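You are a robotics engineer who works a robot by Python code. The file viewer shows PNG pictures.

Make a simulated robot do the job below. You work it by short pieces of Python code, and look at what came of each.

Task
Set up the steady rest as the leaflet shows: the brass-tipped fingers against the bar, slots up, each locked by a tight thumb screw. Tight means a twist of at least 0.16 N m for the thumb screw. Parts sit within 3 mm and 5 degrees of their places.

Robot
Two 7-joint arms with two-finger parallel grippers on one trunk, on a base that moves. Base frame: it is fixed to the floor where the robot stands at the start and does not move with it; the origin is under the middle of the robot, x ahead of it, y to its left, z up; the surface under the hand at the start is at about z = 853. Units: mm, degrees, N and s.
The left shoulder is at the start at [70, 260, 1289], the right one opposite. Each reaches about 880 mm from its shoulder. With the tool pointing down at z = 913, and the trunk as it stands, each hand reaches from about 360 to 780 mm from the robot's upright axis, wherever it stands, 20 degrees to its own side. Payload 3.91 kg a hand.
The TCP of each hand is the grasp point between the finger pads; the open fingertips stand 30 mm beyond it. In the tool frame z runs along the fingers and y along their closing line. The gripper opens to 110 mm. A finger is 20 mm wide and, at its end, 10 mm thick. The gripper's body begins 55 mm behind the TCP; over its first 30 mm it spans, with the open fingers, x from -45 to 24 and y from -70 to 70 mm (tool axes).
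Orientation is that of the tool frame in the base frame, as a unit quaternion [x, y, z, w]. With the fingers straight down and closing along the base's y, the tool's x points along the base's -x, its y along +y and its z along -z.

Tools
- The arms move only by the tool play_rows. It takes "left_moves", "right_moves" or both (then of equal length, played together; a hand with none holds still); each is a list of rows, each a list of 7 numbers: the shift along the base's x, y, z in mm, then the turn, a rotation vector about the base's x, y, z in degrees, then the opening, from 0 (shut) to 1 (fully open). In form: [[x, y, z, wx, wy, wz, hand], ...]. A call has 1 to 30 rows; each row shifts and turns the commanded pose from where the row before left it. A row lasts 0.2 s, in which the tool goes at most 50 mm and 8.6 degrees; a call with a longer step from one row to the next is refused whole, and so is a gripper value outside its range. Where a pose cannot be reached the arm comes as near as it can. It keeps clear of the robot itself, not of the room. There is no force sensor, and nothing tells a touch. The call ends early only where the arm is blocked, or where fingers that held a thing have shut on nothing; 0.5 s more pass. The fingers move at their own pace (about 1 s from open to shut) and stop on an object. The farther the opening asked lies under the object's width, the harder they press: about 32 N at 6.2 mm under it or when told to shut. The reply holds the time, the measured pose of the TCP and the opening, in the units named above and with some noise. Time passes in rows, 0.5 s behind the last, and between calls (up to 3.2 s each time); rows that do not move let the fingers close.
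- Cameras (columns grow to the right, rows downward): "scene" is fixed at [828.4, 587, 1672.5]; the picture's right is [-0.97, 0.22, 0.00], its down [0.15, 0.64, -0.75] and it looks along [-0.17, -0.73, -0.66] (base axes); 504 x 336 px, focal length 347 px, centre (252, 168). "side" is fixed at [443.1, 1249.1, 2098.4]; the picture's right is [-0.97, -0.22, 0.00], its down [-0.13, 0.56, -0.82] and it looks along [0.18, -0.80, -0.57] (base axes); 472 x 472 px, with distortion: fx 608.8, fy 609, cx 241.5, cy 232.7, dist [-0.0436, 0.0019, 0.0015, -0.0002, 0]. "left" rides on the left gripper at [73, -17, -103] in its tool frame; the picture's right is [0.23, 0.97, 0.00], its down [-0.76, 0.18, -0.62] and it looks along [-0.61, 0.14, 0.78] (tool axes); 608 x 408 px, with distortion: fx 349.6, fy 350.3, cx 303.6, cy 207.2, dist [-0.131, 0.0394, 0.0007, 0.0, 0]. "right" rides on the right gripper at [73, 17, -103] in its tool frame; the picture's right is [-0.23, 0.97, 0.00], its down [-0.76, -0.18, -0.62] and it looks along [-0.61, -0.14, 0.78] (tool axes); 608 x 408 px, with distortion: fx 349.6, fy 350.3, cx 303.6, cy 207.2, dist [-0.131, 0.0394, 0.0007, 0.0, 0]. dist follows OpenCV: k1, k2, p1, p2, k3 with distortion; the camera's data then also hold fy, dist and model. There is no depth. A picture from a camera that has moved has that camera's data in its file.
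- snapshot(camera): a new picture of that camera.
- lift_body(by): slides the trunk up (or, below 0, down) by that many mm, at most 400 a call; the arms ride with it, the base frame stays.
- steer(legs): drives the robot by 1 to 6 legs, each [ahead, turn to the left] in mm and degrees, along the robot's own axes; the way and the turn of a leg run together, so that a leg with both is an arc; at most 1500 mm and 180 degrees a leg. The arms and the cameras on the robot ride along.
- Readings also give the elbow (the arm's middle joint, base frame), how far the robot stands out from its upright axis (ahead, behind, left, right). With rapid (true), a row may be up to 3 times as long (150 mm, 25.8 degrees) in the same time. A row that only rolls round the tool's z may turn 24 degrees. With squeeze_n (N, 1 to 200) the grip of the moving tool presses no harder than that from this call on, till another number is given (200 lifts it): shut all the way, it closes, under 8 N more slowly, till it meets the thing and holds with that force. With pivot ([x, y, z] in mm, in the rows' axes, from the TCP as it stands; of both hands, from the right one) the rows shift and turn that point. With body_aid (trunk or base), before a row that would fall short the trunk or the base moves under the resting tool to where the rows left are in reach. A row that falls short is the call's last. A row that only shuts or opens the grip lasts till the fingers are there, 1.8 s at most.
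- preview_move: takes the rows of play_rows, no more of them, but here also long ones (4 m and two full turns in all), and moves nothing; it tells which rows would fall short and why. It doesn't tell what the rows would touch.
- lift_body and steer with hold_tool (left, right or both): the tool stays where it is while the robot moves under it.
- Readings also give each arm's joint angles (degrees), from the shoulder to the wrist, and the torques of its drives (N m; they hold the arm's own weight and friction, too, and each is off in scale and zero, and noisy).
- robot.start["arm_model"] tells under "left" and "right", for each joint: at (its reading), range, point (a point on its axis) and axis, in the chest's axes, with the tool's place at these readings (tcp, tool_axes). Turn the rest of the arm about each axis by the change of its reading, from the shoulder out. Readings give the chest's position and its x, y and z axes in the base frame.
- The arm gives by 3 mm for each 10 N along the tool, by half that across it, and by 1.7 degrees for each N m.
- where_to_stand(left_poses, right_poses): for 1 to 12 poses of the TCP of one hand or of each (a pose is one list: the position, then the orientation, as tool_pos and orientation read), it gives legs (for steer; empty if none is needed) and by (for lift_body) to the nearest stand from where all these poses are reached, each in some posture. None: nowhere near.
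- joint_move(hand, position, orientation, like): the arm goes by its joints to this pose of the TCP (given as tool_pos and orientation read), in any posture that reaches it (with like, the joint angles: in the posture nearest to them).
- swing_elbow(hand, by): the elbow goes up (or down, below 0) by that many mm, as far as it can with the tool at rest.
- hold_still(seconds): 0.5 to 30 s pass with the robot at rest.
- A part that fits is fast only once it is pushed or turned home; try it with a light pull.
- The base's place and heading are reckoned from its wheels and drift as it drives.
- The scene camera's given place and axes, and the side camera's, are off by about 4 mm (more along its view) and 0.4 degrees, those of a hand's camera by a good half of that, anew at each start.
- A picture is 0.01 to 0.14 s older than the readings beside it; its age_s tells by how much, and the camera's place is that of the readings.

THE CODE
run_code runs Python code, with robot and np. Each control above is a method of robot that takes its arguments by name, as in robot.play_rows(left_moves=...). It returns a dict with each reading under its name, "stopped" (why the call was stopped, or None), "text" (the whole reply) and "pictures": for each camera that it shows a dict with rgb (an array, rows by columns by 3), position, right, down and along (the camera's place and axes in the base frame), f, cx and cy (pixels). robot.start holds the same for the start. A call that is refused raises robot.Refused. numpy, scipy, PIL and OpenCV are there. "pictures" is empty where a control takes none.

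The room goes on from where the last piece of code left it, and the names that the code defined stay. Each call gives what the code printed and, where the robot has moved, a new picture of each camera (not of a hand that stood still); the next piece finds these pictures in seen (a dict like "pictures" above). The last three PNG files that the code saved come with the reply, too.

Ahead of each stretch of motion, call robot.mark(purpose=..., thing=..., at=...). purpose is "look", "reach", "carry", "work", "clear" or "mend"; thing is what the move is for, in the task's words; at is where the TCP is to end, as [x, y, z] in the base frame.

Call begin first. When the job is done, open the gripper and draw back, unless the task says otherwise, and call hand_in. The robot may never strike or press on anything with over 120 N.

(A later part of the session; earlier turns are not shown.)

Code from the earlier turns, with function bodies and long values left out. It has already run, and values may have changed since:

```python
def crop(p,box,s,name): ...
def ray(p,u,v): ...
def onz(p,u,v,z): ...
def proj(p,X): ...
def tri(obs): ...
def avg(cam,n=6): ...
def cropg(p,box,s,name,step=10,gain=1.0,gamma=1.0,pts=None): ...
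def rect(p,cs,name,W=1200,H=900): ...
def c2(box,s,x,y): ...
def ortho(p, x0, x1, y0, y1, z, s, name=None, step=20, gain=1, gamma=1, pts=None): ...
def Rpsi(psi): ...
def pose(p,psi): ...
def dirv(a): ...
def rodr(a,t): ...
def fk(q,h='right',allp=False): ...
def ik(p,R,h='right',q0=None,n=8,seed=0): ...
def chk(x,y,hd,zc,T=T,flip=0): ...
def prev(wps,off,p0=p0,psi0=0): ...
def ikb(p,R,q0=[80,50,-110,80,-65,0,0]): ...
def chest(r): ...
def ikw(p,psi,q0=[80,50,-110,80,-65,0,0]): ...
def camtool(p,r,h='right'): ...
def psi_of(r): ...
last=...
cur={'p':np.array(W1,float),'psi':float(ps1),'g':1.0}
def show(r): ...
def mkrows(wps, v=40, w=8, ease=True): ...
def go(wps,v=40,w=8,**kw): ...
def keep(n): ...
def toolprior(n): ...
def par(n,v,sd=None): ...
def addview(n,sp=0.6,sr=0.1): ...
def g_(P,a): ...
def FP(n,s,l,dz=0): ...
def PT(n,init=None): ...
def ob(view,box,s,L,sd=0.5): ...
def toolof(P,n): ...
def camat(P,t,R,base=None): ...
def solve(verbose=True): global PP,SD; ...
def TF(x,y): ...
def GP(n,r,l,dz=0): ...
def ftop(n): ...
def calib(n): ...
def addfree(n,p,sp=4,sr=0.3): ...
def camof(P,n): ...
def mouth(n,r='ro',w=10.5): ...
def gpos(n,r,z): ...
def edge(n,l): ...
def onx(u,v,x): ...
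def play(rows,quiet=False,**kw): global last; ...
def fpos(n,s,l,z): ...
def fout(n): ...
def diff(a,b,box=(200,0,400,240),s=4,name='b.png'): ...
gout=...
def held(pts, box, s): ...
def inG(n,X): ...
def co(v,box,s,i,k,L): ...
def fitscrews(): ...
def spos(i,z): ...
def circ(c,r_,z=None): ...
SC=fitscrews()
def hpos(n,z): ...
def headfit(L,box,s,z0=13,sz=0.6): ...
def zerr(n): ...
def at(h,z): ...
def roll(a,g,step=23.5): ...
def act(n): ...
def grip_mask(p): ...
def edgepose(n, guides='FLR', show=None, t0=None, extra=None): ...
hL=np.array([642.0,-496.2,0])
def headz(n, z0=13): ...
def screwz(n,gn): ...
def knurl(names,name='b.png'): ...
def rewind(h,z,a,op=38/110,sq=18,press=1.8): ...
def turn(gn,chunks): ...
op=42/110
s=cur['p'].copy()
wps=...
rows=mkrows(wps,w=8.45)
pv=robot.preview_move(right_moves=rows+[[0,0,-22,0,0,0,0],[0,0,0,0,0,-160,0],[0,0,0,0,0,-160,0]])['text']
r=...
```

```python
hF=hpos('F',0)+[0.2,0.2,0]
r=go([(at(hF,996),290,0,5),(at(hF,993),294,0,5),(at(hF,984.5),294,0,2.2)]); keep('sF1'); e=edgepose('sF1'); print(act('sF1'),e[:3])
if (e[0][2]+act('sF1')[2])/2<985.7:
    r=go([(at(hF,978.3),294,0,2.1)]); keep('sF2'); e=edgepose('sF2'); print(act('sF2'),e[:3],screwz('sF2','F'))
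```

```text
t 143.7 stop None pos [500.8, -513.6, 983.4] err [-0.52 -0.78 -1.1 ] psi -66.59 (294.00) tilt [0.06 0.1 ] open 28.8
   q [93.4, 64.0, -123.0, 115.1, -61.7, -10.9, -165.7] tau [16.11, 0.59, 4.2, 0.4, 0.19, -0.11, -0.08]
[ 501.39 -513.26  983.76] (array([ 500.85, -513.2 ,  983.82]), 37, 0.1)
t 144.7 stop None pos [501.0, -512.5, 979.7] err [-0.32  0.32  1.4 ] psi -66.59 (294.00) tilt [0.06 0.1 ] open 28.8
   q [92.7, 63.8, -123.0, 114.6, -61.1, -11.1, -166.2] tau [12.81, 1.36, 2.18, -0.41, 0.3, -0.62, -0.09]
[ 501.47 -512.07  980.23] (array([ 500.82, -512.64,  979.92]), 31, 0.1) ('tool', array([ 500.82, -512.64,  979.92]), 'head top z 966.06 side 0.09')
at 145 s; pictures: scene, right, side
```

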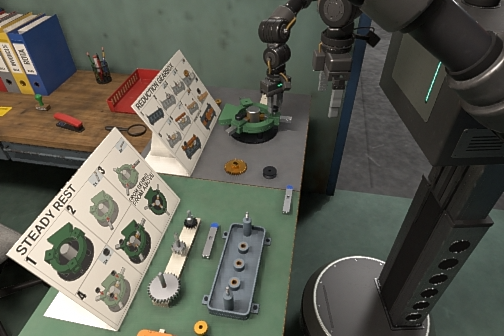

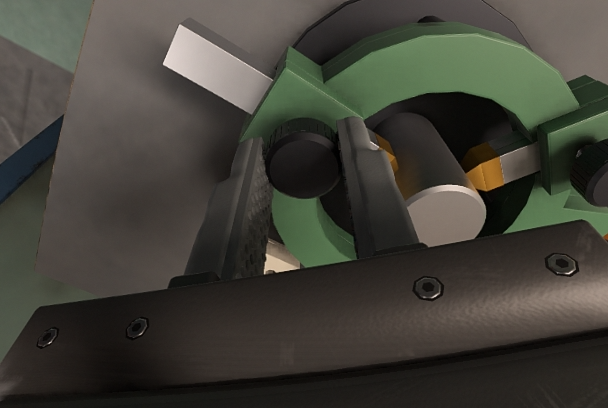

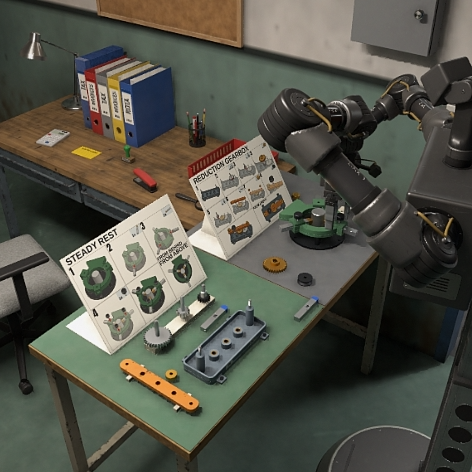

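```python
robot.mark(purpose='work',thing='second thumb screw, turned tight',at=list(map(float,at(hF,974.5))))
A=340
pv=robot.preview_move(right_moves=roll(-A,0))['text']; print(pv)
if 'every' in pv:
    t=turn('F',[A])
    if not t:
        rewind(hF,978.7,A,sq=200,press=1.3); t=last['stopped'] or turn('F',[A])
    print(t)
```

```text
every row is in reach
t 148.3 stop None pos [502.4, -512.2, 979.0] err [1.08 0.62 0.7 ] psi -46.41 (-46.00) tilt [0.05 0.11] open 28.8
   q [81.1, 66.0, -106.3, 113.9, -68.8, -12.8, 172.2] tau [13.55, 2.98, 3.77, 0.35, 0.19, -0.52, -0.01]
('tool', array([ 500.73, -512.68,  978.65]), 'head top z 964.94 side 0.25')
t 153.2 stop None pos [500.2, -511.7, 977.6] err [-1.12  1.12  0.2 ] psi -66.17 (294.00) tilt [ 0.03 -0.16] open 28.8
   q [92.7, 63.7, -123.6, 114.6, -60.7, -11.4, -166.4] tau [13.15, 1.16, 2.75, 1.0, 0.05, 0.08, -0.07]
t 156.7 stop None pos [500.9, -512.6, 976.4] err [-0.42  0.22 -1.  ] psi -46.31 (-46.00) tilt [0. 0.] open 28.8
   q [80.7, 65.9, -106.2, 113.8, -68.6, -13.2, 172.1] tau [14.98, 3.7, 3.97, 0.64, 0.1, -0.48, -0.05]
('tool', array([ 501.13, -513.08,  976.65]), 'head top z 963.92 side 0.52')
False
at 157 s; pictures: scene, right, side, b.png
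```

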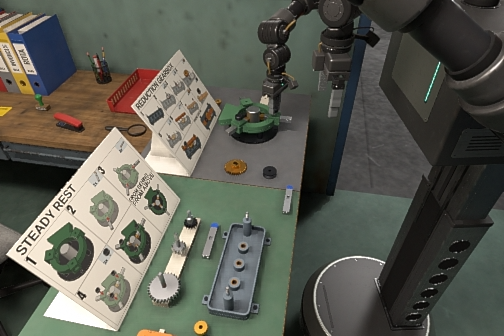

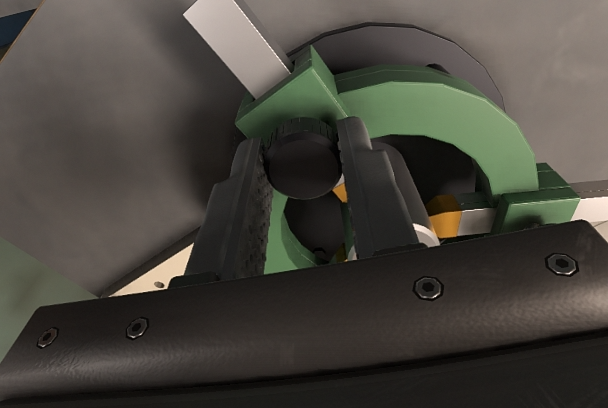

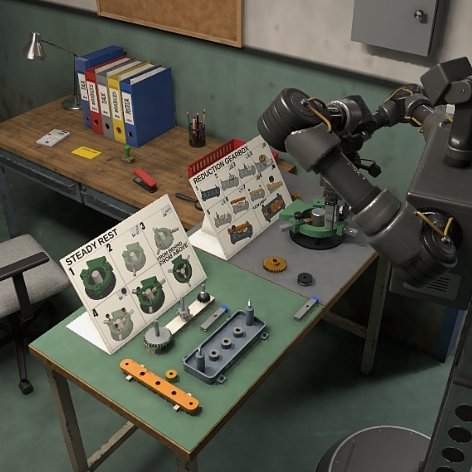

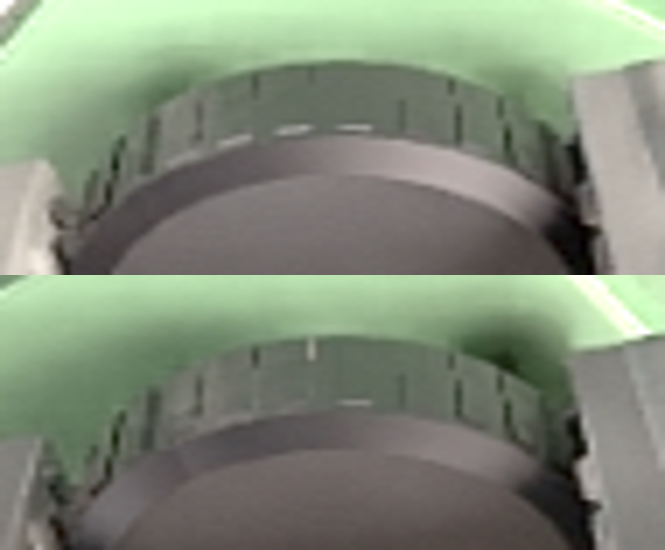

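```python
rewind(hF,977.6,280,sq=200,press=1.0); t=last['stopped'] or turn('F',[270])
if not t: rewind(hF,976.7,270,sq=200,press=1.0); t=last['stopped'] or turn('F',[270])
if not t: rewind(hF,975.8,290,sq=200,press=1.0); t=last['stopped'] or turn('F',[188,47,47])
print(t)
```

```text
t 160.9 stop None pos [500.8, -512.4, 976.4] err [-0.52  0.42 -0.2 ] psi -126.36 (234.00) tilt [ 0.05 -0.1 ] open 28.7
   q [91.1, 63.9, -121.4, 114.4, -61.6, -11.8, -106.4] tau [15.26, 1.37, 4.0, 0.38, 0.28, -0.46, -0.11]
t 163.8 stop None pos [500.8, -513.5, 975.3] err [-0.52 -0.68 -1.3 ] psi -36.62 (-36.00) tilt [0.04 0.11] open 28.7
   q [80.0, 66.0, -105.1, 113.7, -69.0, -13.2, 162.2] tau [15.13, 4.7, 4.06, 0.31, 0.09, -0.3, -0.03]
('tool', array([ 501.28, -513.18,  974.15]), 'head top z 961.90 side 0.37')
t 168.2 stop None pos [500.6, -513.9, 975.2] err [-0.72 -1.08 -0.5 ] psi -126.41 (234.00) tilt [-0.15 -0.21] open 28.7
   q [89.9, 64.0, -120.1, 114.1, -62.2, -11.9, -106.6] tau [13.81, 0.11, 3.54, 0.99, 0.63, 0.06, 0.0]
t 171.1 stop None pos [501.7, -513.2, 974.4] err [ 0.38 -0.38 -1.3 ] psi -36.72 (-36.00) tilt [ 0.11 -0.04] open 28.7
   q [80.5, 65.8, -106.2, 113.7, -68.4, -13.5, 162.4] tau [13.5, 4.7, 3.04, 1.39, -0.28, 0.02, -0.05]
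('tool', array([ 501.85, -513.61,  973.12]), 'head top z 960.84 side 0.21')
t 175.9 stop None pos [501.7, -513.6, 974.6] err [ 0.38 -0.78 -0.2 ] psi -106.26 (254.00) tilt [0.09 0.07] open 28.7
   q [90.6, 63.9, -121.1, 114.2, -61.6, -11.8, -126.7] tau [14.07, 0.61, 3.1, 0.01, 0.29, -0.18, -0.11]
t 178.0 stop None pos [501.4, -511.7, 973.7] err [ 0.08  1.12 -1.1 ] psi 65.35 (66.00) tilt [-0.06  0.1 ] open 28.7
   q [83.9, 65.3, -111.1, 113.7, -66.3, -12.6, 60.7] tau [12.81, 2.84, 2.76, 0.27, 0.15, -0.21, -0.01]
('tool', array([ 500.95, -513.03,  974.19]), 'head top z 960.06 side 0.12')
t 178.8 stop None pos [499.5, -511.6, 974.6] err [-1.82  1.22 -0.2 ] psi 19.00 (19.00) tilt [0.11 0.02] open 28.9
   q [83.1, 65.5, -109.7, 113.8, -67.0, -12.8, 107.0] tau [14.32, 2.79, 3.93, 0.18, 0.1, -0.42, 0.26]
('tool', array([ 500.27, -511.75,  975.61]), 'head top z 961.91 side 1.50')
True
at 179 s; pictures: scene, right, side, b.png
```

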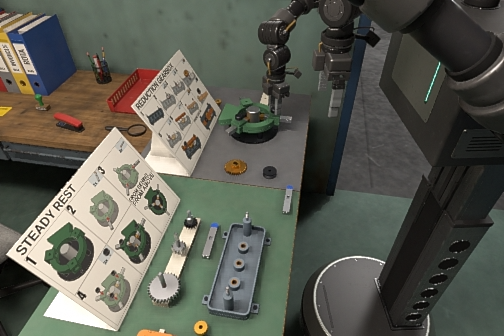

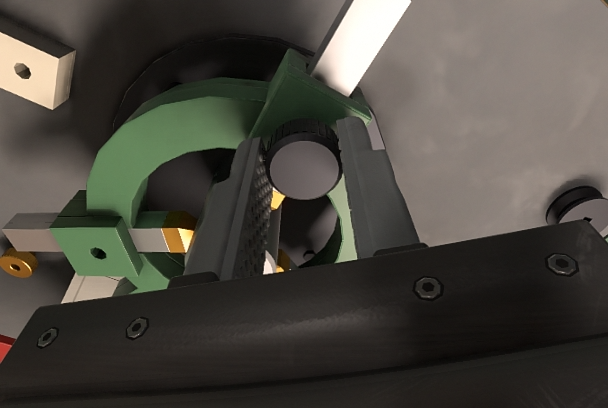

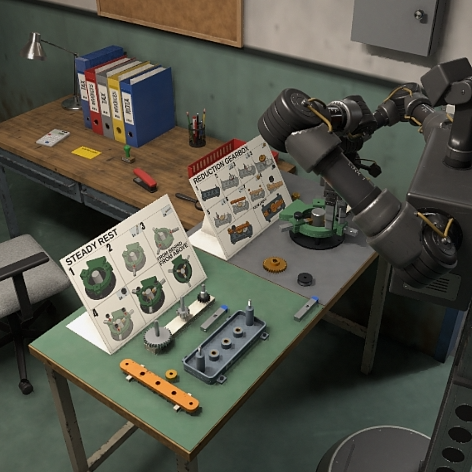

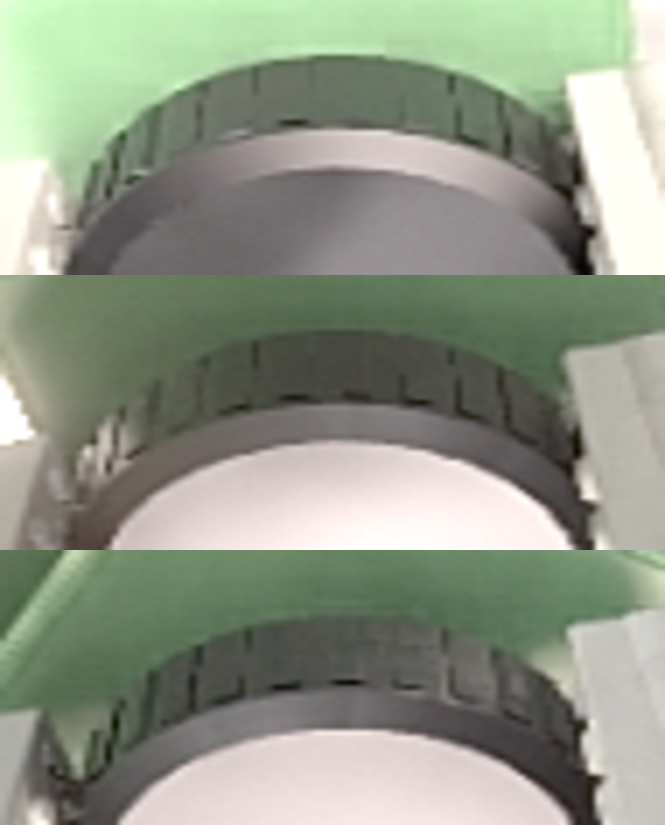

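```python
op=42/110
robot.mark(purpose='clear',thing='second thumb screw',at=list(map(float,at(hF,1002))))
r=play([[0,0,0,0,0,0,op]]*2+mkrows([(at(hF,985),25,op,11),(at(hF,1002),33,op,18)],w=8.4)); keep('cF')
robot.mark(purpose='reach',thing='third thumb screw',at=list(map(float,spos(2,914.5))))
rows=mkrows([(spos(2,985)+[10,60,0],108,op,30),(spos(2,960)+[2,10,0],132,op,22),(spos(2,940),148,op,12)],w=8.45); print(len(rows),robot.preview_move(right_moves=rows)['text'])
r=play(rows); keep('hS3'); print(toolprior('hS3')[2])
cropg(calib('hS3'),(200,40,420,220),5,'a.png',20,gamma=0.6,pts=[circ(spos(2,SC[6]),SC[7])])
cropg(calib('cF'),(0,0,608,280),2.4,'b.png',20,gamma=0.7)
```

```text
t 180.4 stop None pos [501.4, -513.3, 1002.4] err [ 0.08 -0.48  0.4 ] psi 32.63 (33.00) tilt [0.08 0.14] open 41.7
   q [86.6, 66.8, -108.4, 116.6, -71.0, -10.6, 95.3] tau [14.82, 1.8, 3.89, 0.28, 0.06, -0.18, -0.06]
14 every row is in reach
t 183.6 stop None pos [455.4, -793.0, 937.8] err [ 0.59 -1.2  -2.2 ] psi 147.73 (148.00) tilt [-0.08  0.14] open 41.7
   q [80.6, 69.4, -122.2, 57.5, -52.3, 17.7, -72.8] tau [14.55, 4.74, 2.36, -2.89, 0.23, -0.19, -0.04]
[array([ 454.21, -793.27,  938.76]), array([ 455.4, -793. ,  937.8]), array([ 454.81, -791.8 ,  940.  ])]
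at 184 s; pictures: scene, right, side, a.png, b.png
```

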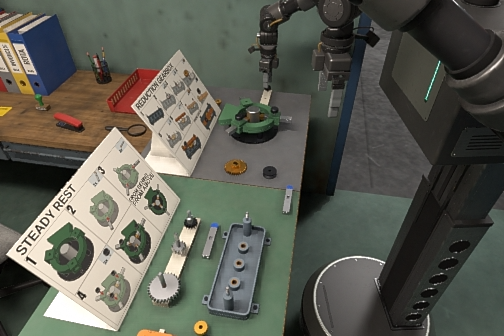

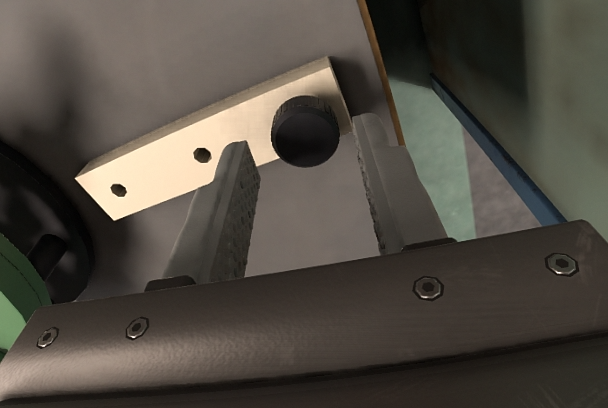

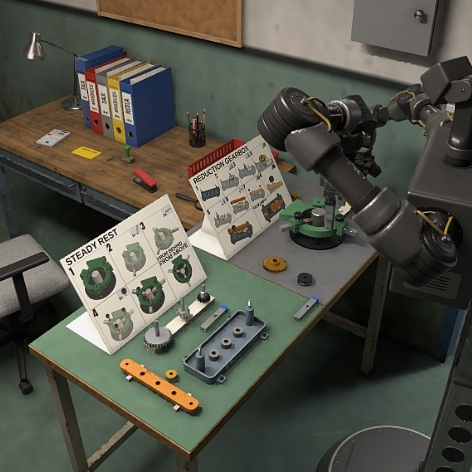

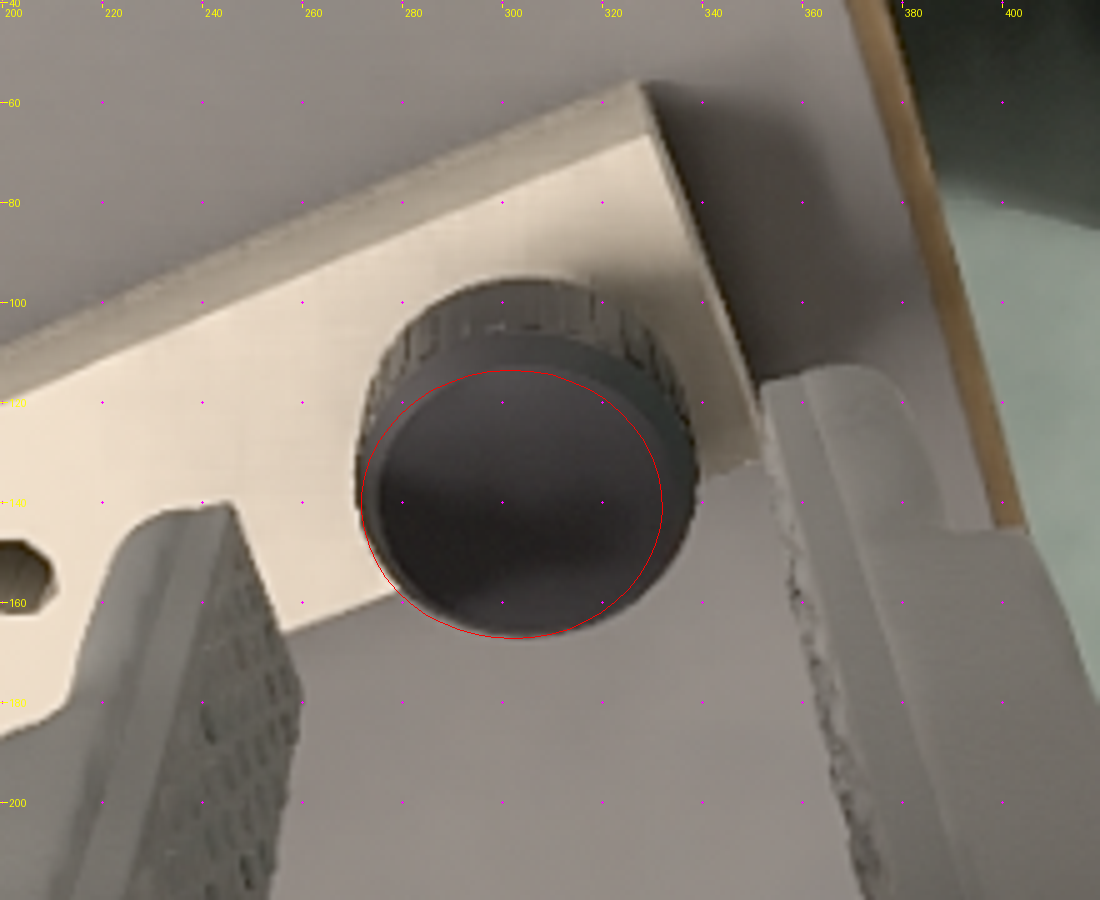

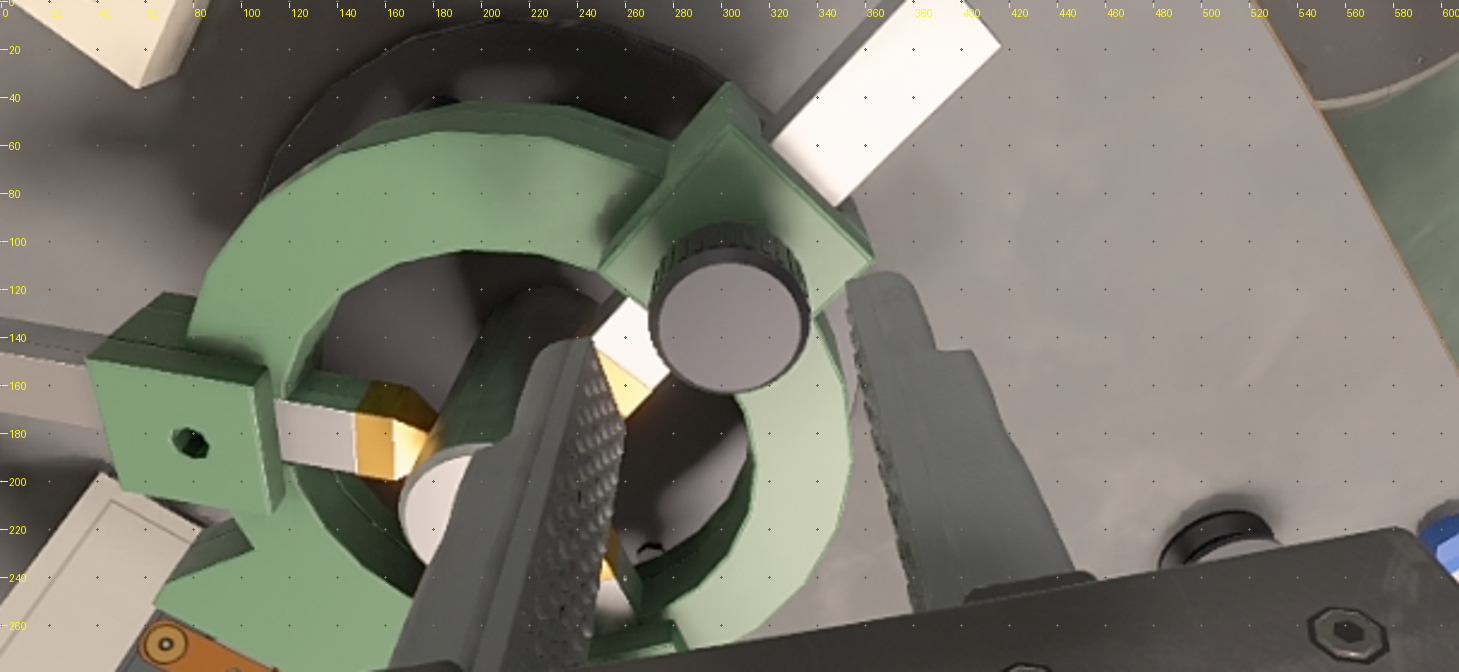

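```python
print('front tail',inG('F',onz(edgepose('cF')[3],*c2((0,0),2.4,1001,46),PP['Qz']-10.3)))
o3=1.1*dirv(248)
r=go([(spos(2,922)+o3,148,38/110,10),(spos(2,914.8)+o3,148,38/110,4)],quiet=True)
r=play([[0,0,0,0,0,0,0]]*2); keep('gS3'); print(toolprior('gS3')[2])
robot.mark(purpose='carry',thing='third thumb screw',at=list(map(float,hpos('R',980))))
s=cur['p'].copy()
wps=[(s+[0,0,5],148,0,5),(s+[0,0,28],148,0,12),(s+[9,12,66],164,0,22),(s+[34,43,94],189,0,20),(hpos('R',1010)+[-9,-11,0],248,0,30),(hpos('R',1000),256,0,9)]
rows=mkrows(wps,w=8.45); pv=robot.preview_move(right_moves=rows+[[0,0,-22,0,0,0,0],[0,0,0,0,0,-160,0],[0,0,0,0,0,-160,0]])['text']; print(len(rows),pv)
if 'every row' in pv and 28<r['right_opening']<30:
    r=play(rows); print([l for l in r['text'].split('\n') if 'allow' in l]); keep('sR0'); print(toolprior('sR0')[2]); diff('sF0','sR0',(220,80,400,230),6)
    e=edgepose('sR0',show='c.png'); print(e[:3],hpos('R',0))
    cropg(e[3],(220,60,400,230),6,'a.png',10,gamma=0.6,pts=[gout('R'),circ(hpos('R',PP['Qz']),4.5)])
    for n in ('sL0','sF0','sR0'):
        o,d=headz(n); print(n,o+d*(20.3-o[2])/d[2])
```

```text
front tail [149.67  -9.52 -10.3 ]
t 185.7 stop None pos [454.5, -793.1, 912.8] err [ 0.1  -0.28 -2.  ] psi 147.73 (148.00) tilt [-0.05  0.25] open 28.5
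   q [75.6, 67.1, -121.8, 53.9, -48.3, 19.9, -71.9] tau [14.47, 6.4, 1.44, -3.41, 0.17, -0.25, 0.0]
[array([ 454.09, -793.61,  913.76]), array([ 454.5, -793.1,  912.8]), array([ 454.4 , -792.82,  914.8 ])]
17 every row is in reach
t 189.5 stop None pos [585.9, -625.9, 998.9] err [-0.48  0.63 -1.1 ] psi -104.54 (256.00) tilt [-0.21  0.27] open 28.5
   q [96.5, 58.0, -125.5, 82.8, -60.8, 7.2, -150.1] tau [19.94, 0.06, 4.18, -1.94, 0.21, -0.12, -0.03]
["right joints allow a turn about the tool's z of: [330.0, -20.0]"]
[array([ 586.84, -626.42,  998.72]), array([ 585.9, -625.9,  998.9]), array([ 586.38, -626.53, 1000.  ])]
(array([ 586.36, -626.09,  998.64]), 24, 0.11) [ 586.38 -626.53    0.  ]
sL0 [ 0.54  0.06 20.3 ]
sF0 [-0.28  0.05 20.3 ]
sR0 [-0.72  0.03 20.3 ]
at 190 s; pictures: scene, right, side, b.png, c.png, a.png
```

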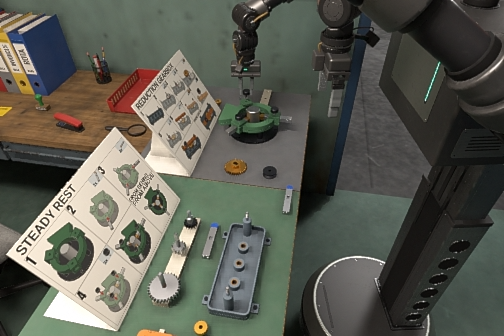

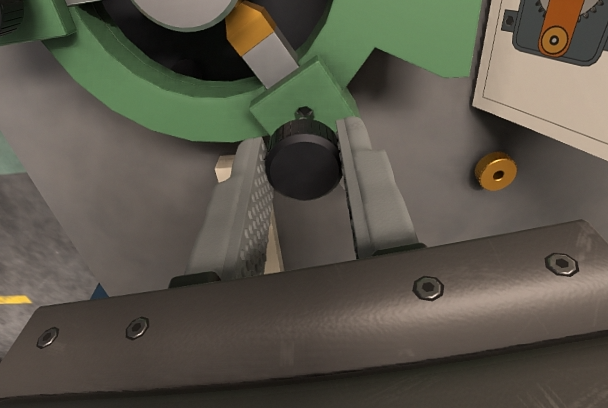

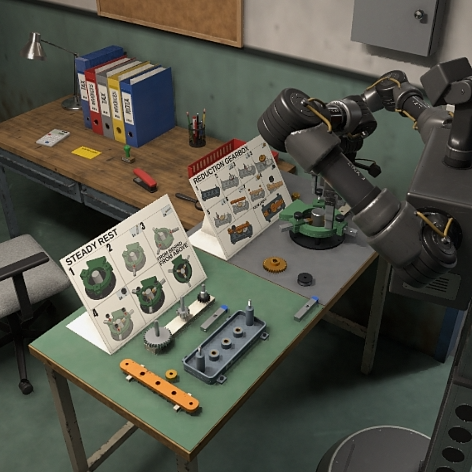

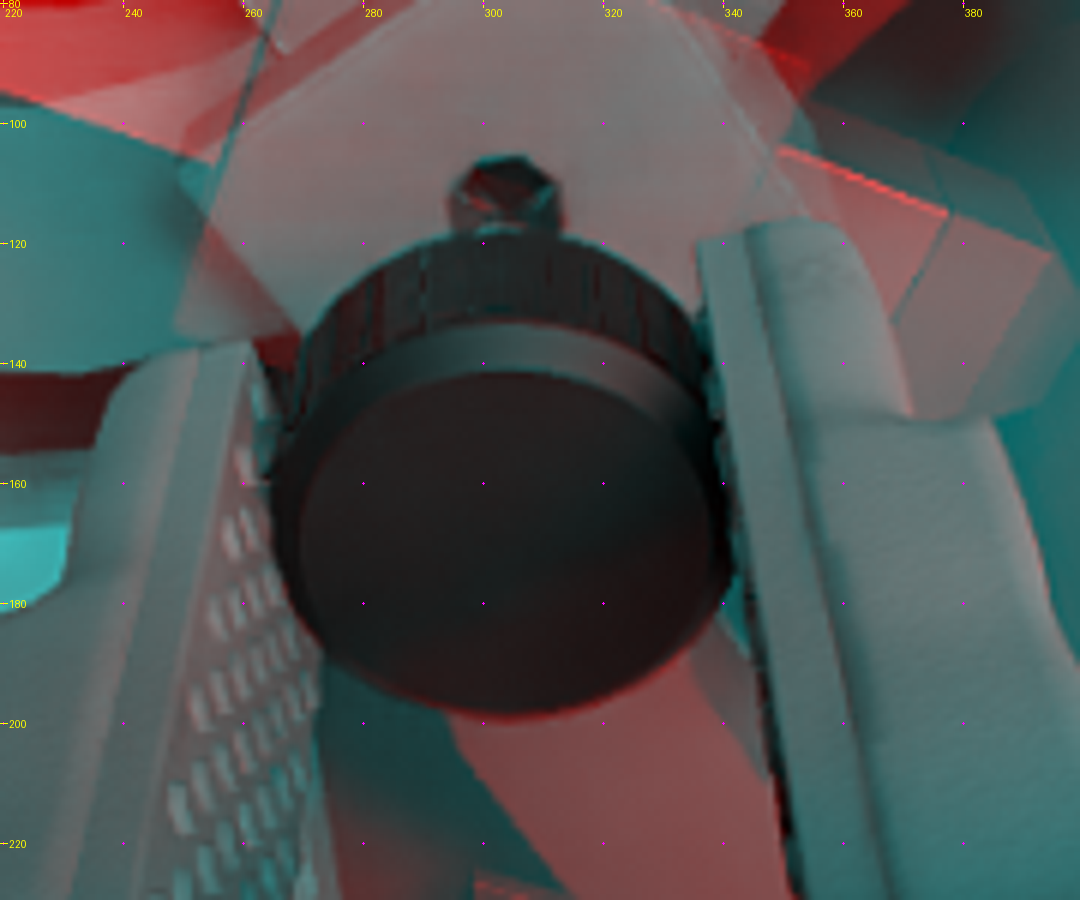

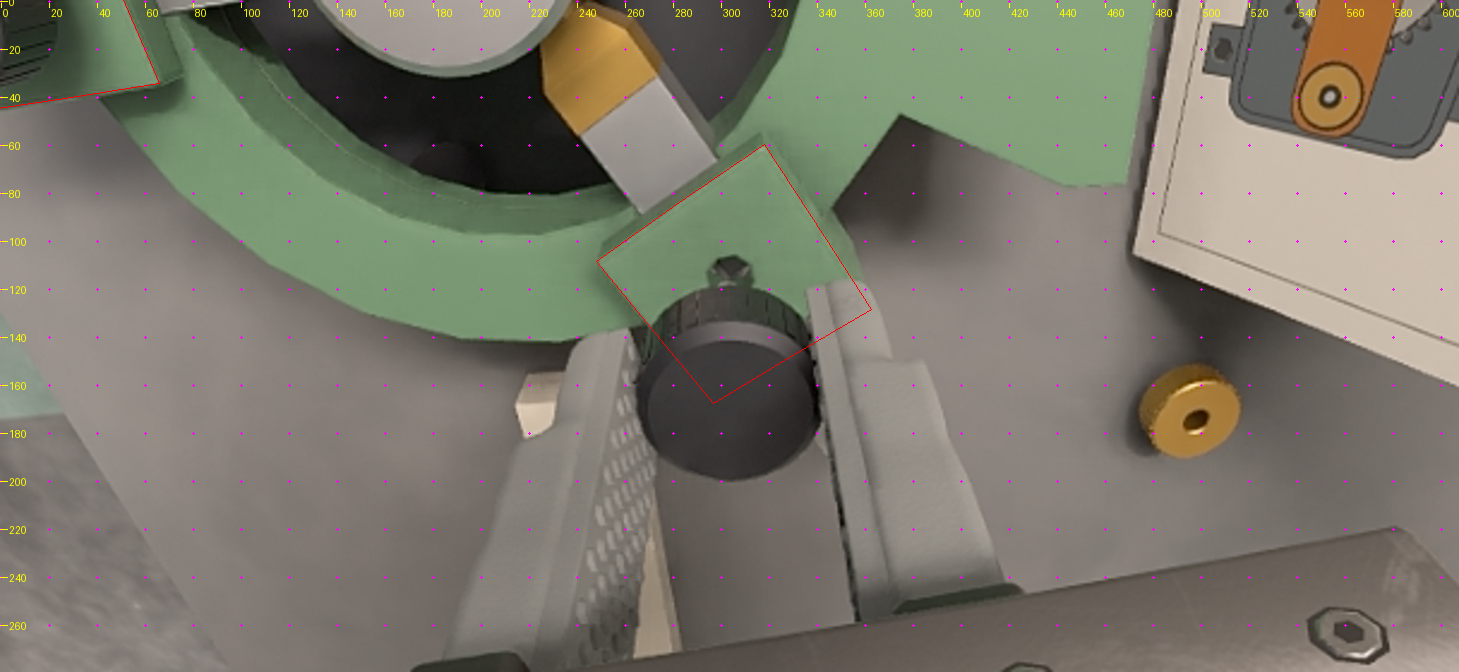

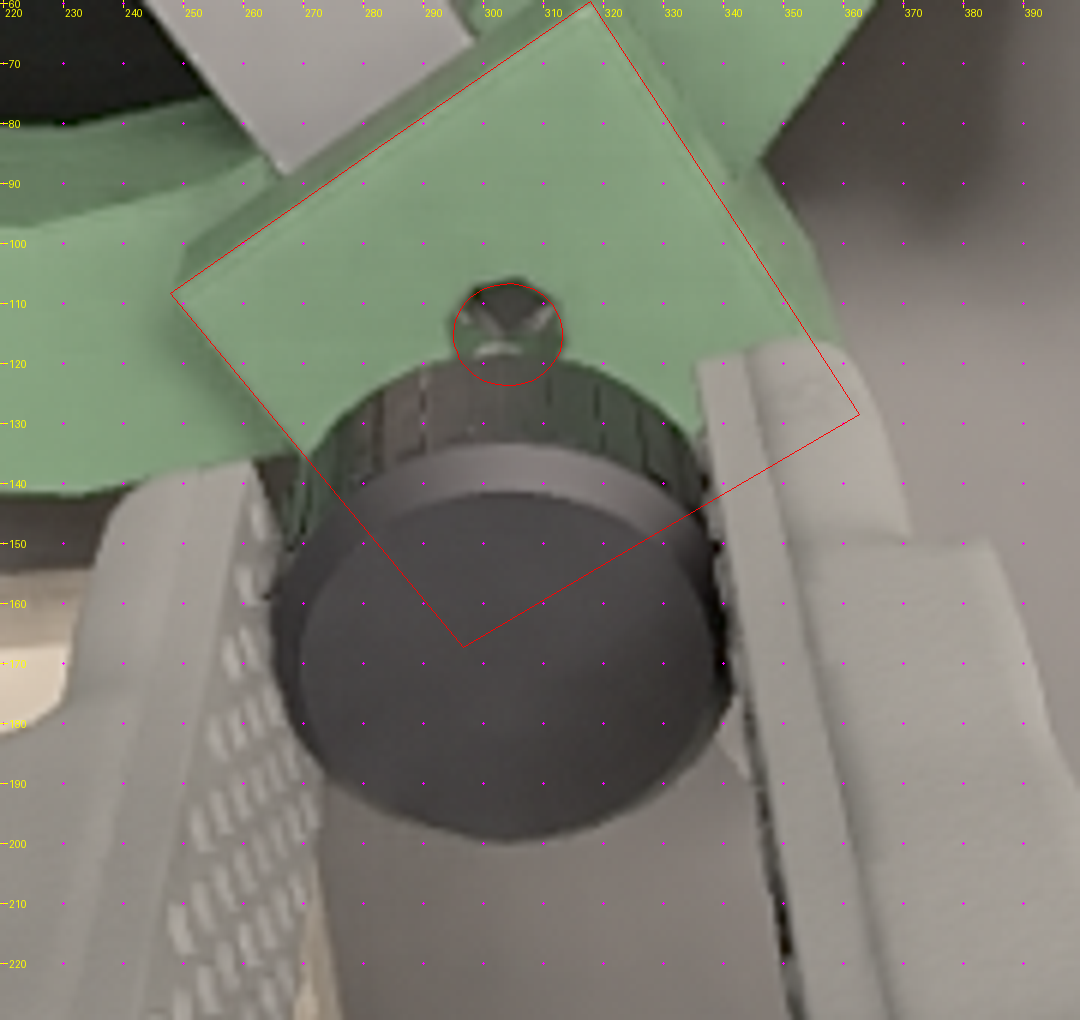

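```python
hR=hpos('R',0)+[0,0.1,0]
r=go([(at(hR,996),262,0,5),(at(hR,993),266,0,5),(at(hR,984),266,0,2.3)]); keep('sR1'); e=edgepose('sR1'); print(act('sR1'),e[:3])
if (e[0][2]+act('sR1')[2])/2<984.8:
    r=go([(at(hR,977.8),266,0,2.1)]); keep('sR2'); e=edgepose('sR2'); print(act('sR2'),e[:3],screwz('sR2','R'))
```

```text
t 191.0 stop None pos [584.2, -627.0, 985.0] err [-2.18 -0.57  1.  ] psi -94.46 (266.00) tilt [0.08 0.08] open 28.5
   q [95.2, 57.5, -126.9, 82.0, -58.1, 7.2, -160.0] tau [16.49, -0.54, 2.55, -1.24, 0.19, -0.21, -0.06]
[ 584.75 -626.9   985.79] (array([ 584.92, -627.41,  982.22]), 14, 0.11)
t 191.8 stop None pos [584.2, -626.6, 984.9] err [-2.18 -0.17  7.1 ] psi -94.62 (266.00) tilt [ 0.16 -0.17] open 28.5
   q [95.0, 57.2, -126.8, 81.5, -58.0, 7.1, -160.0] tau [10.84, -1.18, 0.63, -0.33, 0.71, 0.18, -0.03]
[ 585.11 -626.01  986.12] (array([ 584.96, -627.29,  982.19]), 13, 0.11) ('tool', array([ 584.96, -627.29,  982.19]), 'head top z 971.84 side 0.91')
at 192 s; pictures: scene, right, side
```

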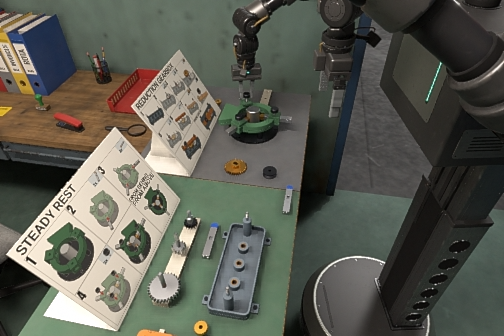

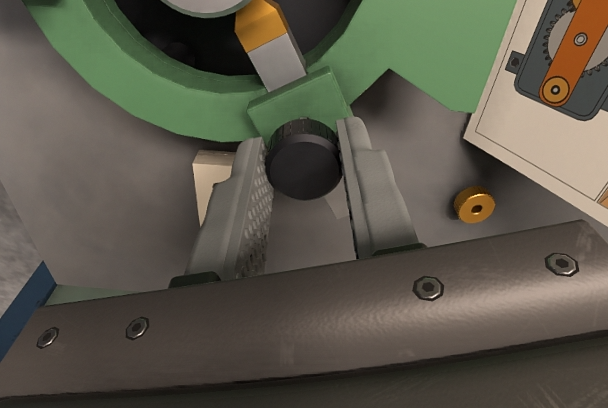

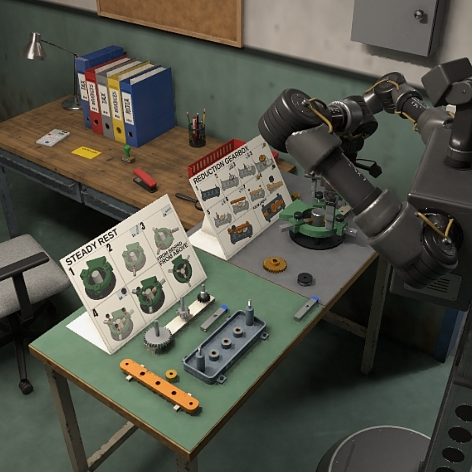

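```python
diff('sR0','sR2',(220,80,400,230),6)
hR2=hR+[1.5,0.5,0]
r=go([(at(hR+[0.5,0.2,0],985.5),266,0,8),(at(hR2,986.3),266,0,3),(at(hR2,982.5),266,0,1.3)]); keep('sR3'); print(act('sR3'),edgepose('sR3')[:3],screwz('sR3','R'))
diff('sR2','sR3',(150,0,608,240),3,'a.png')
```

```text
t 193.0 stop None pos [585.9, -626.4, 985.7] err [-1.98 -0.47  3.2 ] psi -94.62 (266.00) tilt [ 0.07 -0.25] open 28.5
   q [95.1, 57.2, -126.7, 81.7, -58.2, 7.0, -159.9] tau [15.93, -1.22, 2.85, -0.31, 0.58, 0.22, -0.03]
[ 586.1  -626.51  985.53] (array([ 585.91, -627.66,  981.9 ]), 15, 0.13) ('tool', array([ 585.91, -627.66,  981.9 ]), 'head top z 971.72 side 0.10')
at 193 s; pictures: scene, side, b.png, a.png
```

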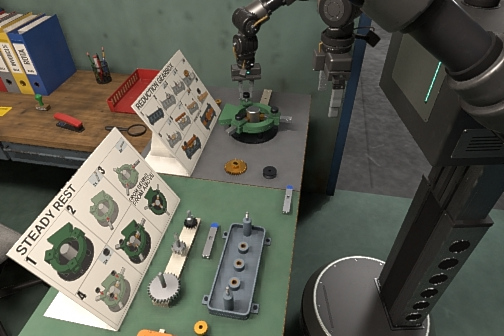

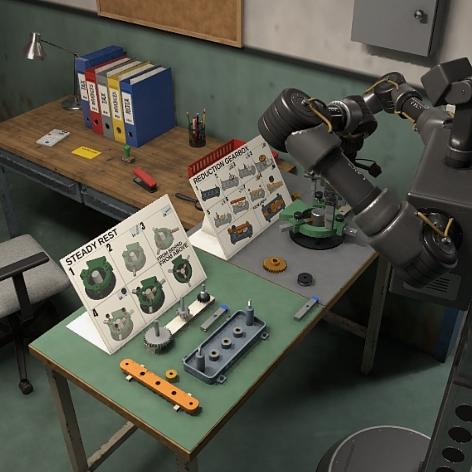

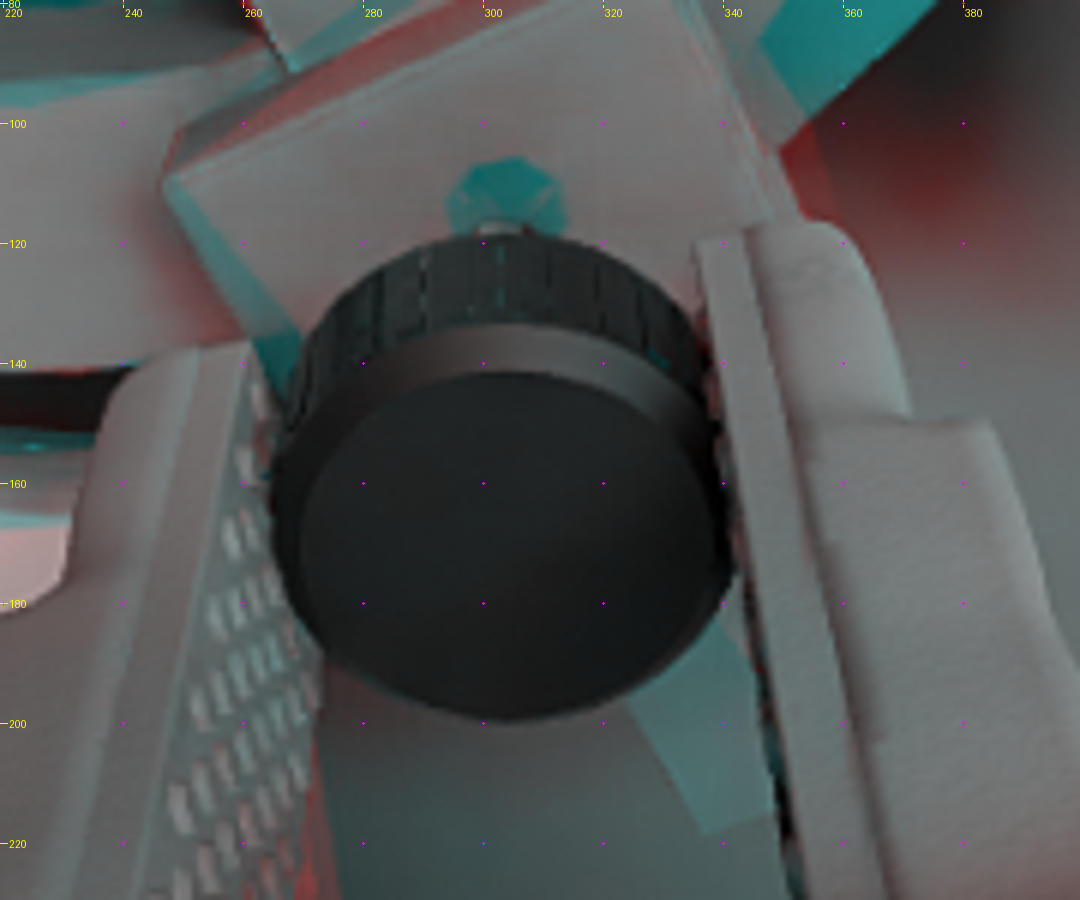

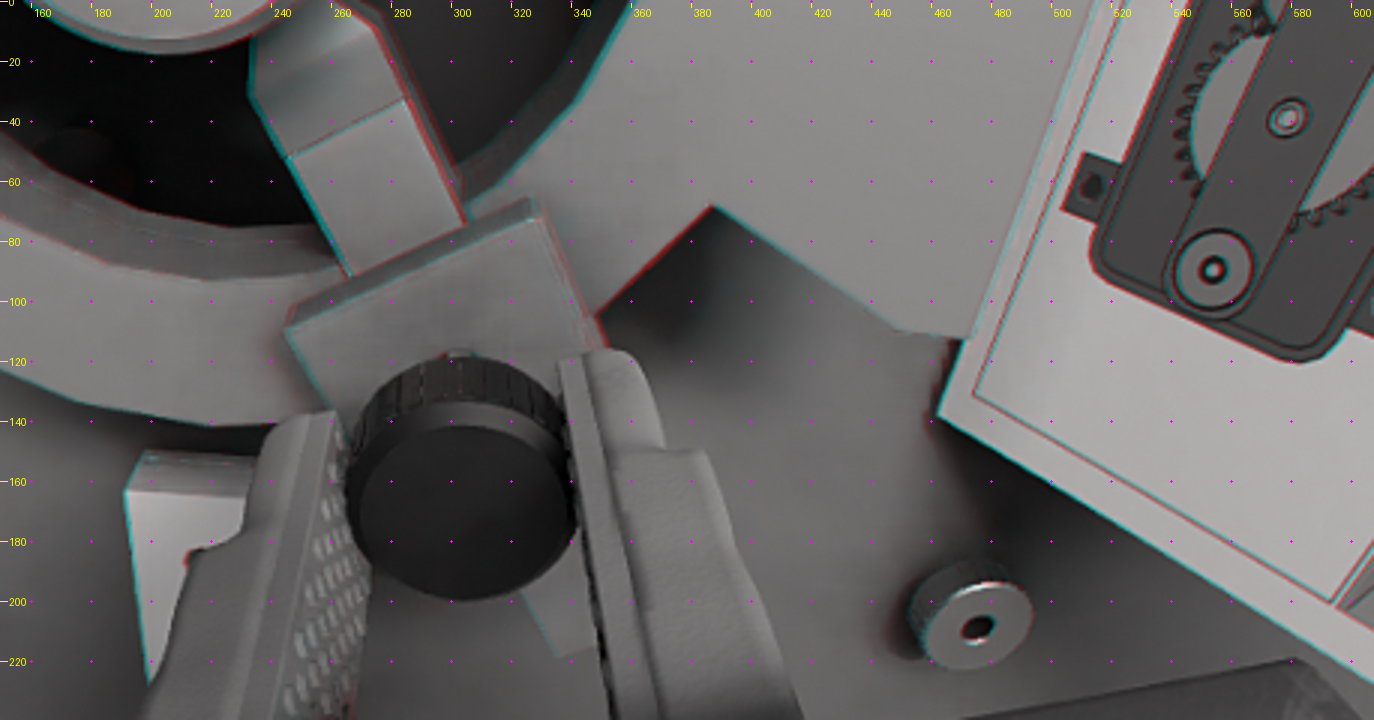

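```python
robot.mark(purpose='work',thing='third thumb screw, turned tight',at=list(map(float,at(hR,974.5))))
for k in range(3):
    r=play(roll(-70,0)); n='sR%d'%(4+k); keep(n); print(act(n),edgepose(n)[:3],screwz(n,'R'))
    if act(n)[2]<983.6 or r['stopped']: break
knurl(['sR3',n])
```

```text
t 194.0 stop None pos [585.9, -625.8, 982.1] err [-1.98  0.13 -0.4 ] psi -164.37 (196.00) tilt [ 0.13 -0.1 ] open 28.5
   q [88.5, 59.0, -115.1, 80.3, -63.7, 3.4, -93.6] tau [20.12, 0.99, 4.32, -1.22, 0.15, -0.15, -0.01]
[ 586.16 -626.3   982.04] (array([ 587.19, -626.3 ,  981.74]), 49, 0.18) ('tool', array([ 587.19, -626.3 ,  981.74]), 'head top z 968.10 side 0.10')
at 194 s; pictures: scene, right, side, b.png
```

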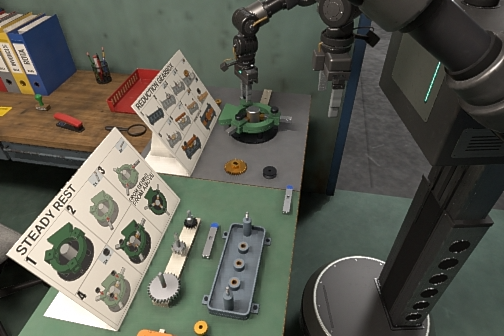

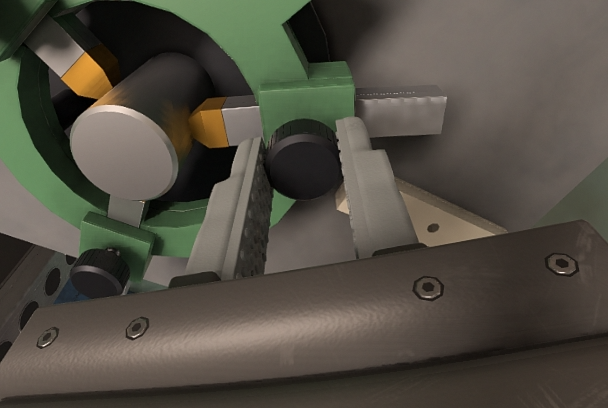

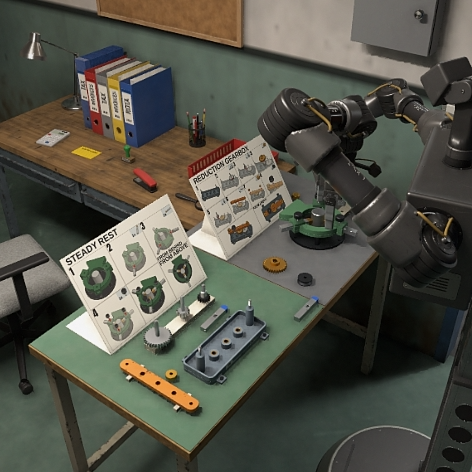

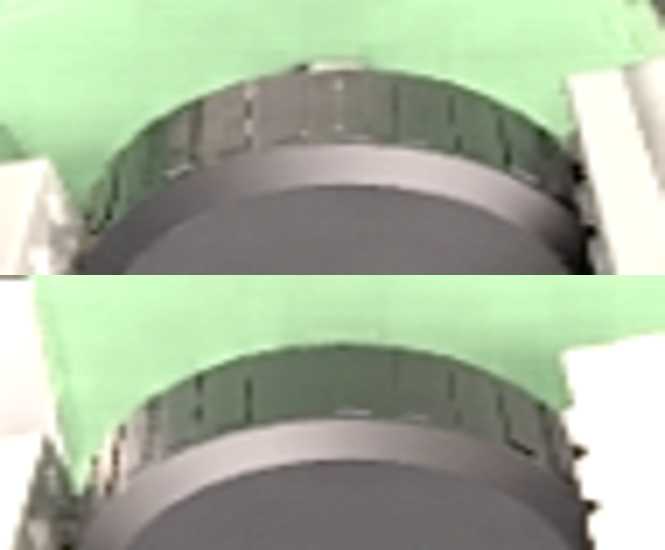

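```python
hR=hR+[0.7,0.1,0]
r=go([(at(hR,977.8),188,0,2.4)]); keep('sR7'); print(act('sR7'),screwz('sR7','R'))
pv=robot.preview_move(right_moves=roll(-252,0))['text']; print(pv)
if act('sR7')[2]<981 and 'every' in pv:
    t=turn('R',[252])
    if not t: rewind(hR,978.9,310,sq=200,press=1.3); t=last['stopped'] or turn('R',[310])
    print(t)
```

```text
t 194.7 stop None pos [586.4, -626.5, 978.9] err [-0.68 -0.17  1.1 ] psi -172.09 (188.00) tilt [ 0.24 -0.1 ] open 28.5
   q [87.3, 59.0, -113.7, 79.9, -64.1, 2.9, -86.2] tau [16.37, 1.45, 2.77, -0.26, -0.13, 0.16, 0.01]
[ 586.48 -626.86  978.95] ('tool', array([ 586.78, -626.31,  979.01]), 'head top z 966.01 side 0.20')
every row is in reach
t 197.4 stop None pos [585.3, -625.7, 979.3] err [-1.78  0.63  1.5 ] psi -64.17 (-64.00) tilt [-0.04  0.16] open 28.5
   q [69.7, 60.1, -82.4, 76.0, -77.6, -7.1, 158.5] tau [16.12, 6.83, 3.79, 0.45, 0.25, -0.2, -0.04]
('tool', array([ 586.55, -625.59,  978.75]), 'head top z 965.04 side 0.32')
t 202.0 stop None pos [585.3, -626.2, 977.9] err [-1.78  0.13  0.3 ] psi -114.40 (246.00) tilt [-0.03 -0.16] open 28.5
   q [93.3, 57.2, -125.4, 81.1, -58.0, 6.5, -140.6] tau [17.31, -0.92, 3.44, -0.84, 0.45, 0.06, 0.01]
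t 205.3 stop None pos [586.1, -626.7, 975.6] err [-0.98 -0.37 -2.  ] psi -64.42 (-64.00) tilt [ 0.04 -0.16] open 28.5
   q [69.8, 59.9, -82.9, 75.7, -77.3, -7.1, 158.6] tau [18.42, 6.99, 3.99, -0.21, -0.13, -0.18, 0.01]
('tool', array([ 586.86, -626.73,  976.06]), 'head top z 963.67 side 0.03')
False
at 205 s; pictures: scene, right, side, b.png
```

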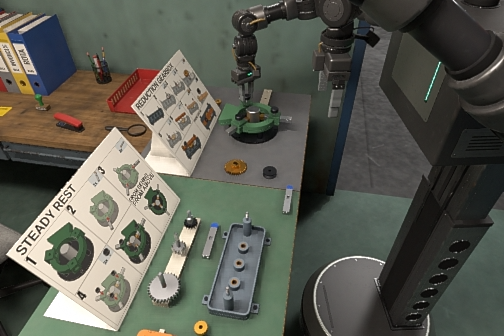

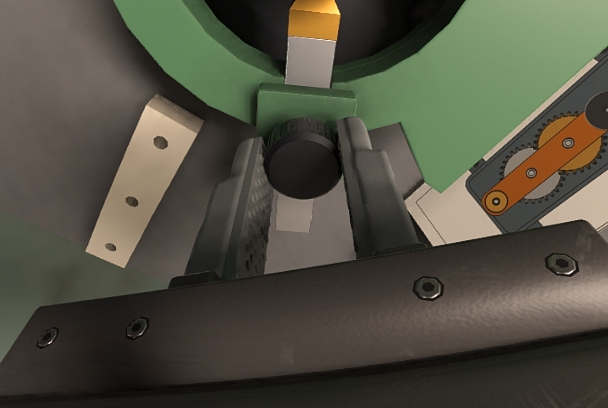

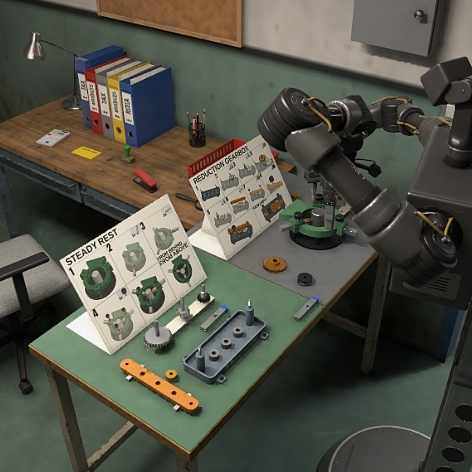

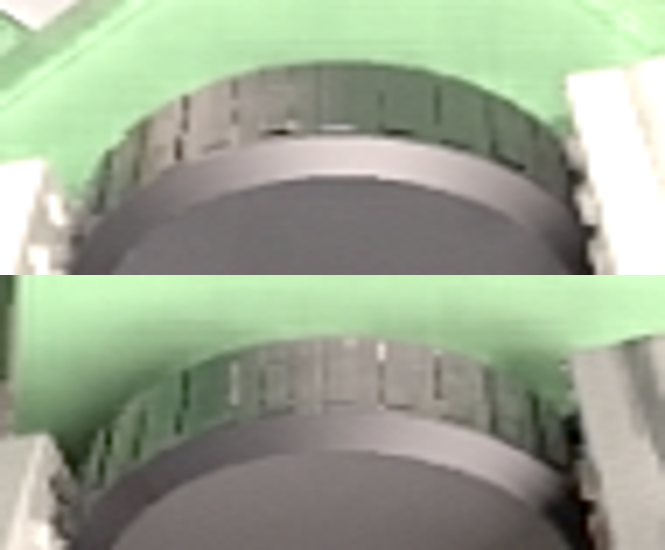

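```python
rewind(hR,978.0,320,sq=200,press=1.0); t=last['stopped'] or turn('R',[320])
if not t: rewind(hR,977.0,320,sq=200,press=1.0); t=last['stopped'] or turn('R',[320])
if not t: rewind(hR,976.0,320,sq=200,press=1.0); t=last['stopped'] or turn('R',[235,42,42])
print(t)
```

```text
t 210.1 stop None pos [586.3, -627.2, 977.3] err [-0.78 -0.87  0.3 ] psi -104.22 (256.00) tilt [-0.04 -0.32] open 28.5
   q [95.4, 56.7, -128.9, 81.7, -56.3, 7.4, -149.7] tau [17.51, -1.43, 3.61, -0.93, 0.53, 0.16, 0.01]
t 213.3 stop None pos [586.1, -627.8, 977.0] err [-0.98 -1.47  0.  ] psi -64.42 (-64.00) tilt [ 0.19 -0.12] open 28.5
   q [70.8, 60.1, -84.7, 76.4, -76.4, -6.7, 159.2] tau [17.4, 5.63, 3.33, 0.47, -0.32, 0.23, -0.04]
('tool', array([ 587.14, -626.87,  976.6 ]), 'head top z 962.91 side 0.49')
t 218.7 stop None pos [586.3, -625.8, 975.4] err [-0.78  0.53 -0.6 ] psi -104.22 (256.00) tilt [ 0.07 -0.09] open 29.0
   q [93.6, 57.0, -126.5, 81.2, -57.1, 6.6, -150.4] tau [18.27, -0.03, 3.2, -1.77, 0.33, -0.35, -0.07]
t 221.9 stop None pos [586.0, -626.7, 974.2] err [-1.08 -0.37 -1.8 ] psi -64.42 (-64.00) tilt [0.16 0.04] open 29.0
   q [69.5, 60.0, -82.9, 75.8, -76.9, -7.2, 158.6] tau [19.12, 7.69, 4.48, 0.31, 0.01, -0.36, -0.06]
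('tool', array([ 586.02, -626.24,  974.39]), 'head top z 961.50 side 0.42')
t 226.8 stop None pos [586.2, -626.8, 974.2] err [-0.88 -0.47 -0.8 ] psi -104.13 (256.00) tilt [ 0.05 -0.25] open 29.0
   q [94.0, 56.7, -127.9, 81.2, -56.0, 7.1, -150.1] tau [18.21, -0.29, 2.82, -2.06, 0.39, -0.28, -0.05]
t 229.3 stop None pos [585.7, -626.9, 973.2] err [-1.38 -0.57 -1.8 ] psi 21.09 (21.00) tilt [-0.02  0.11] open 29.0
   q [73.8, 60.0, -90.7, 76.5, -73.7, -4.3, 74.6] tau [19.06, 6.58, 4.76, -0.31, 0.26, -0.29, 0.3]
('tool', array([ 586.21, -626.73,  974.86]), 'head top z 962.53 side 0.28')
True
at 229 s; pictures: scene, right, side, b.png
```

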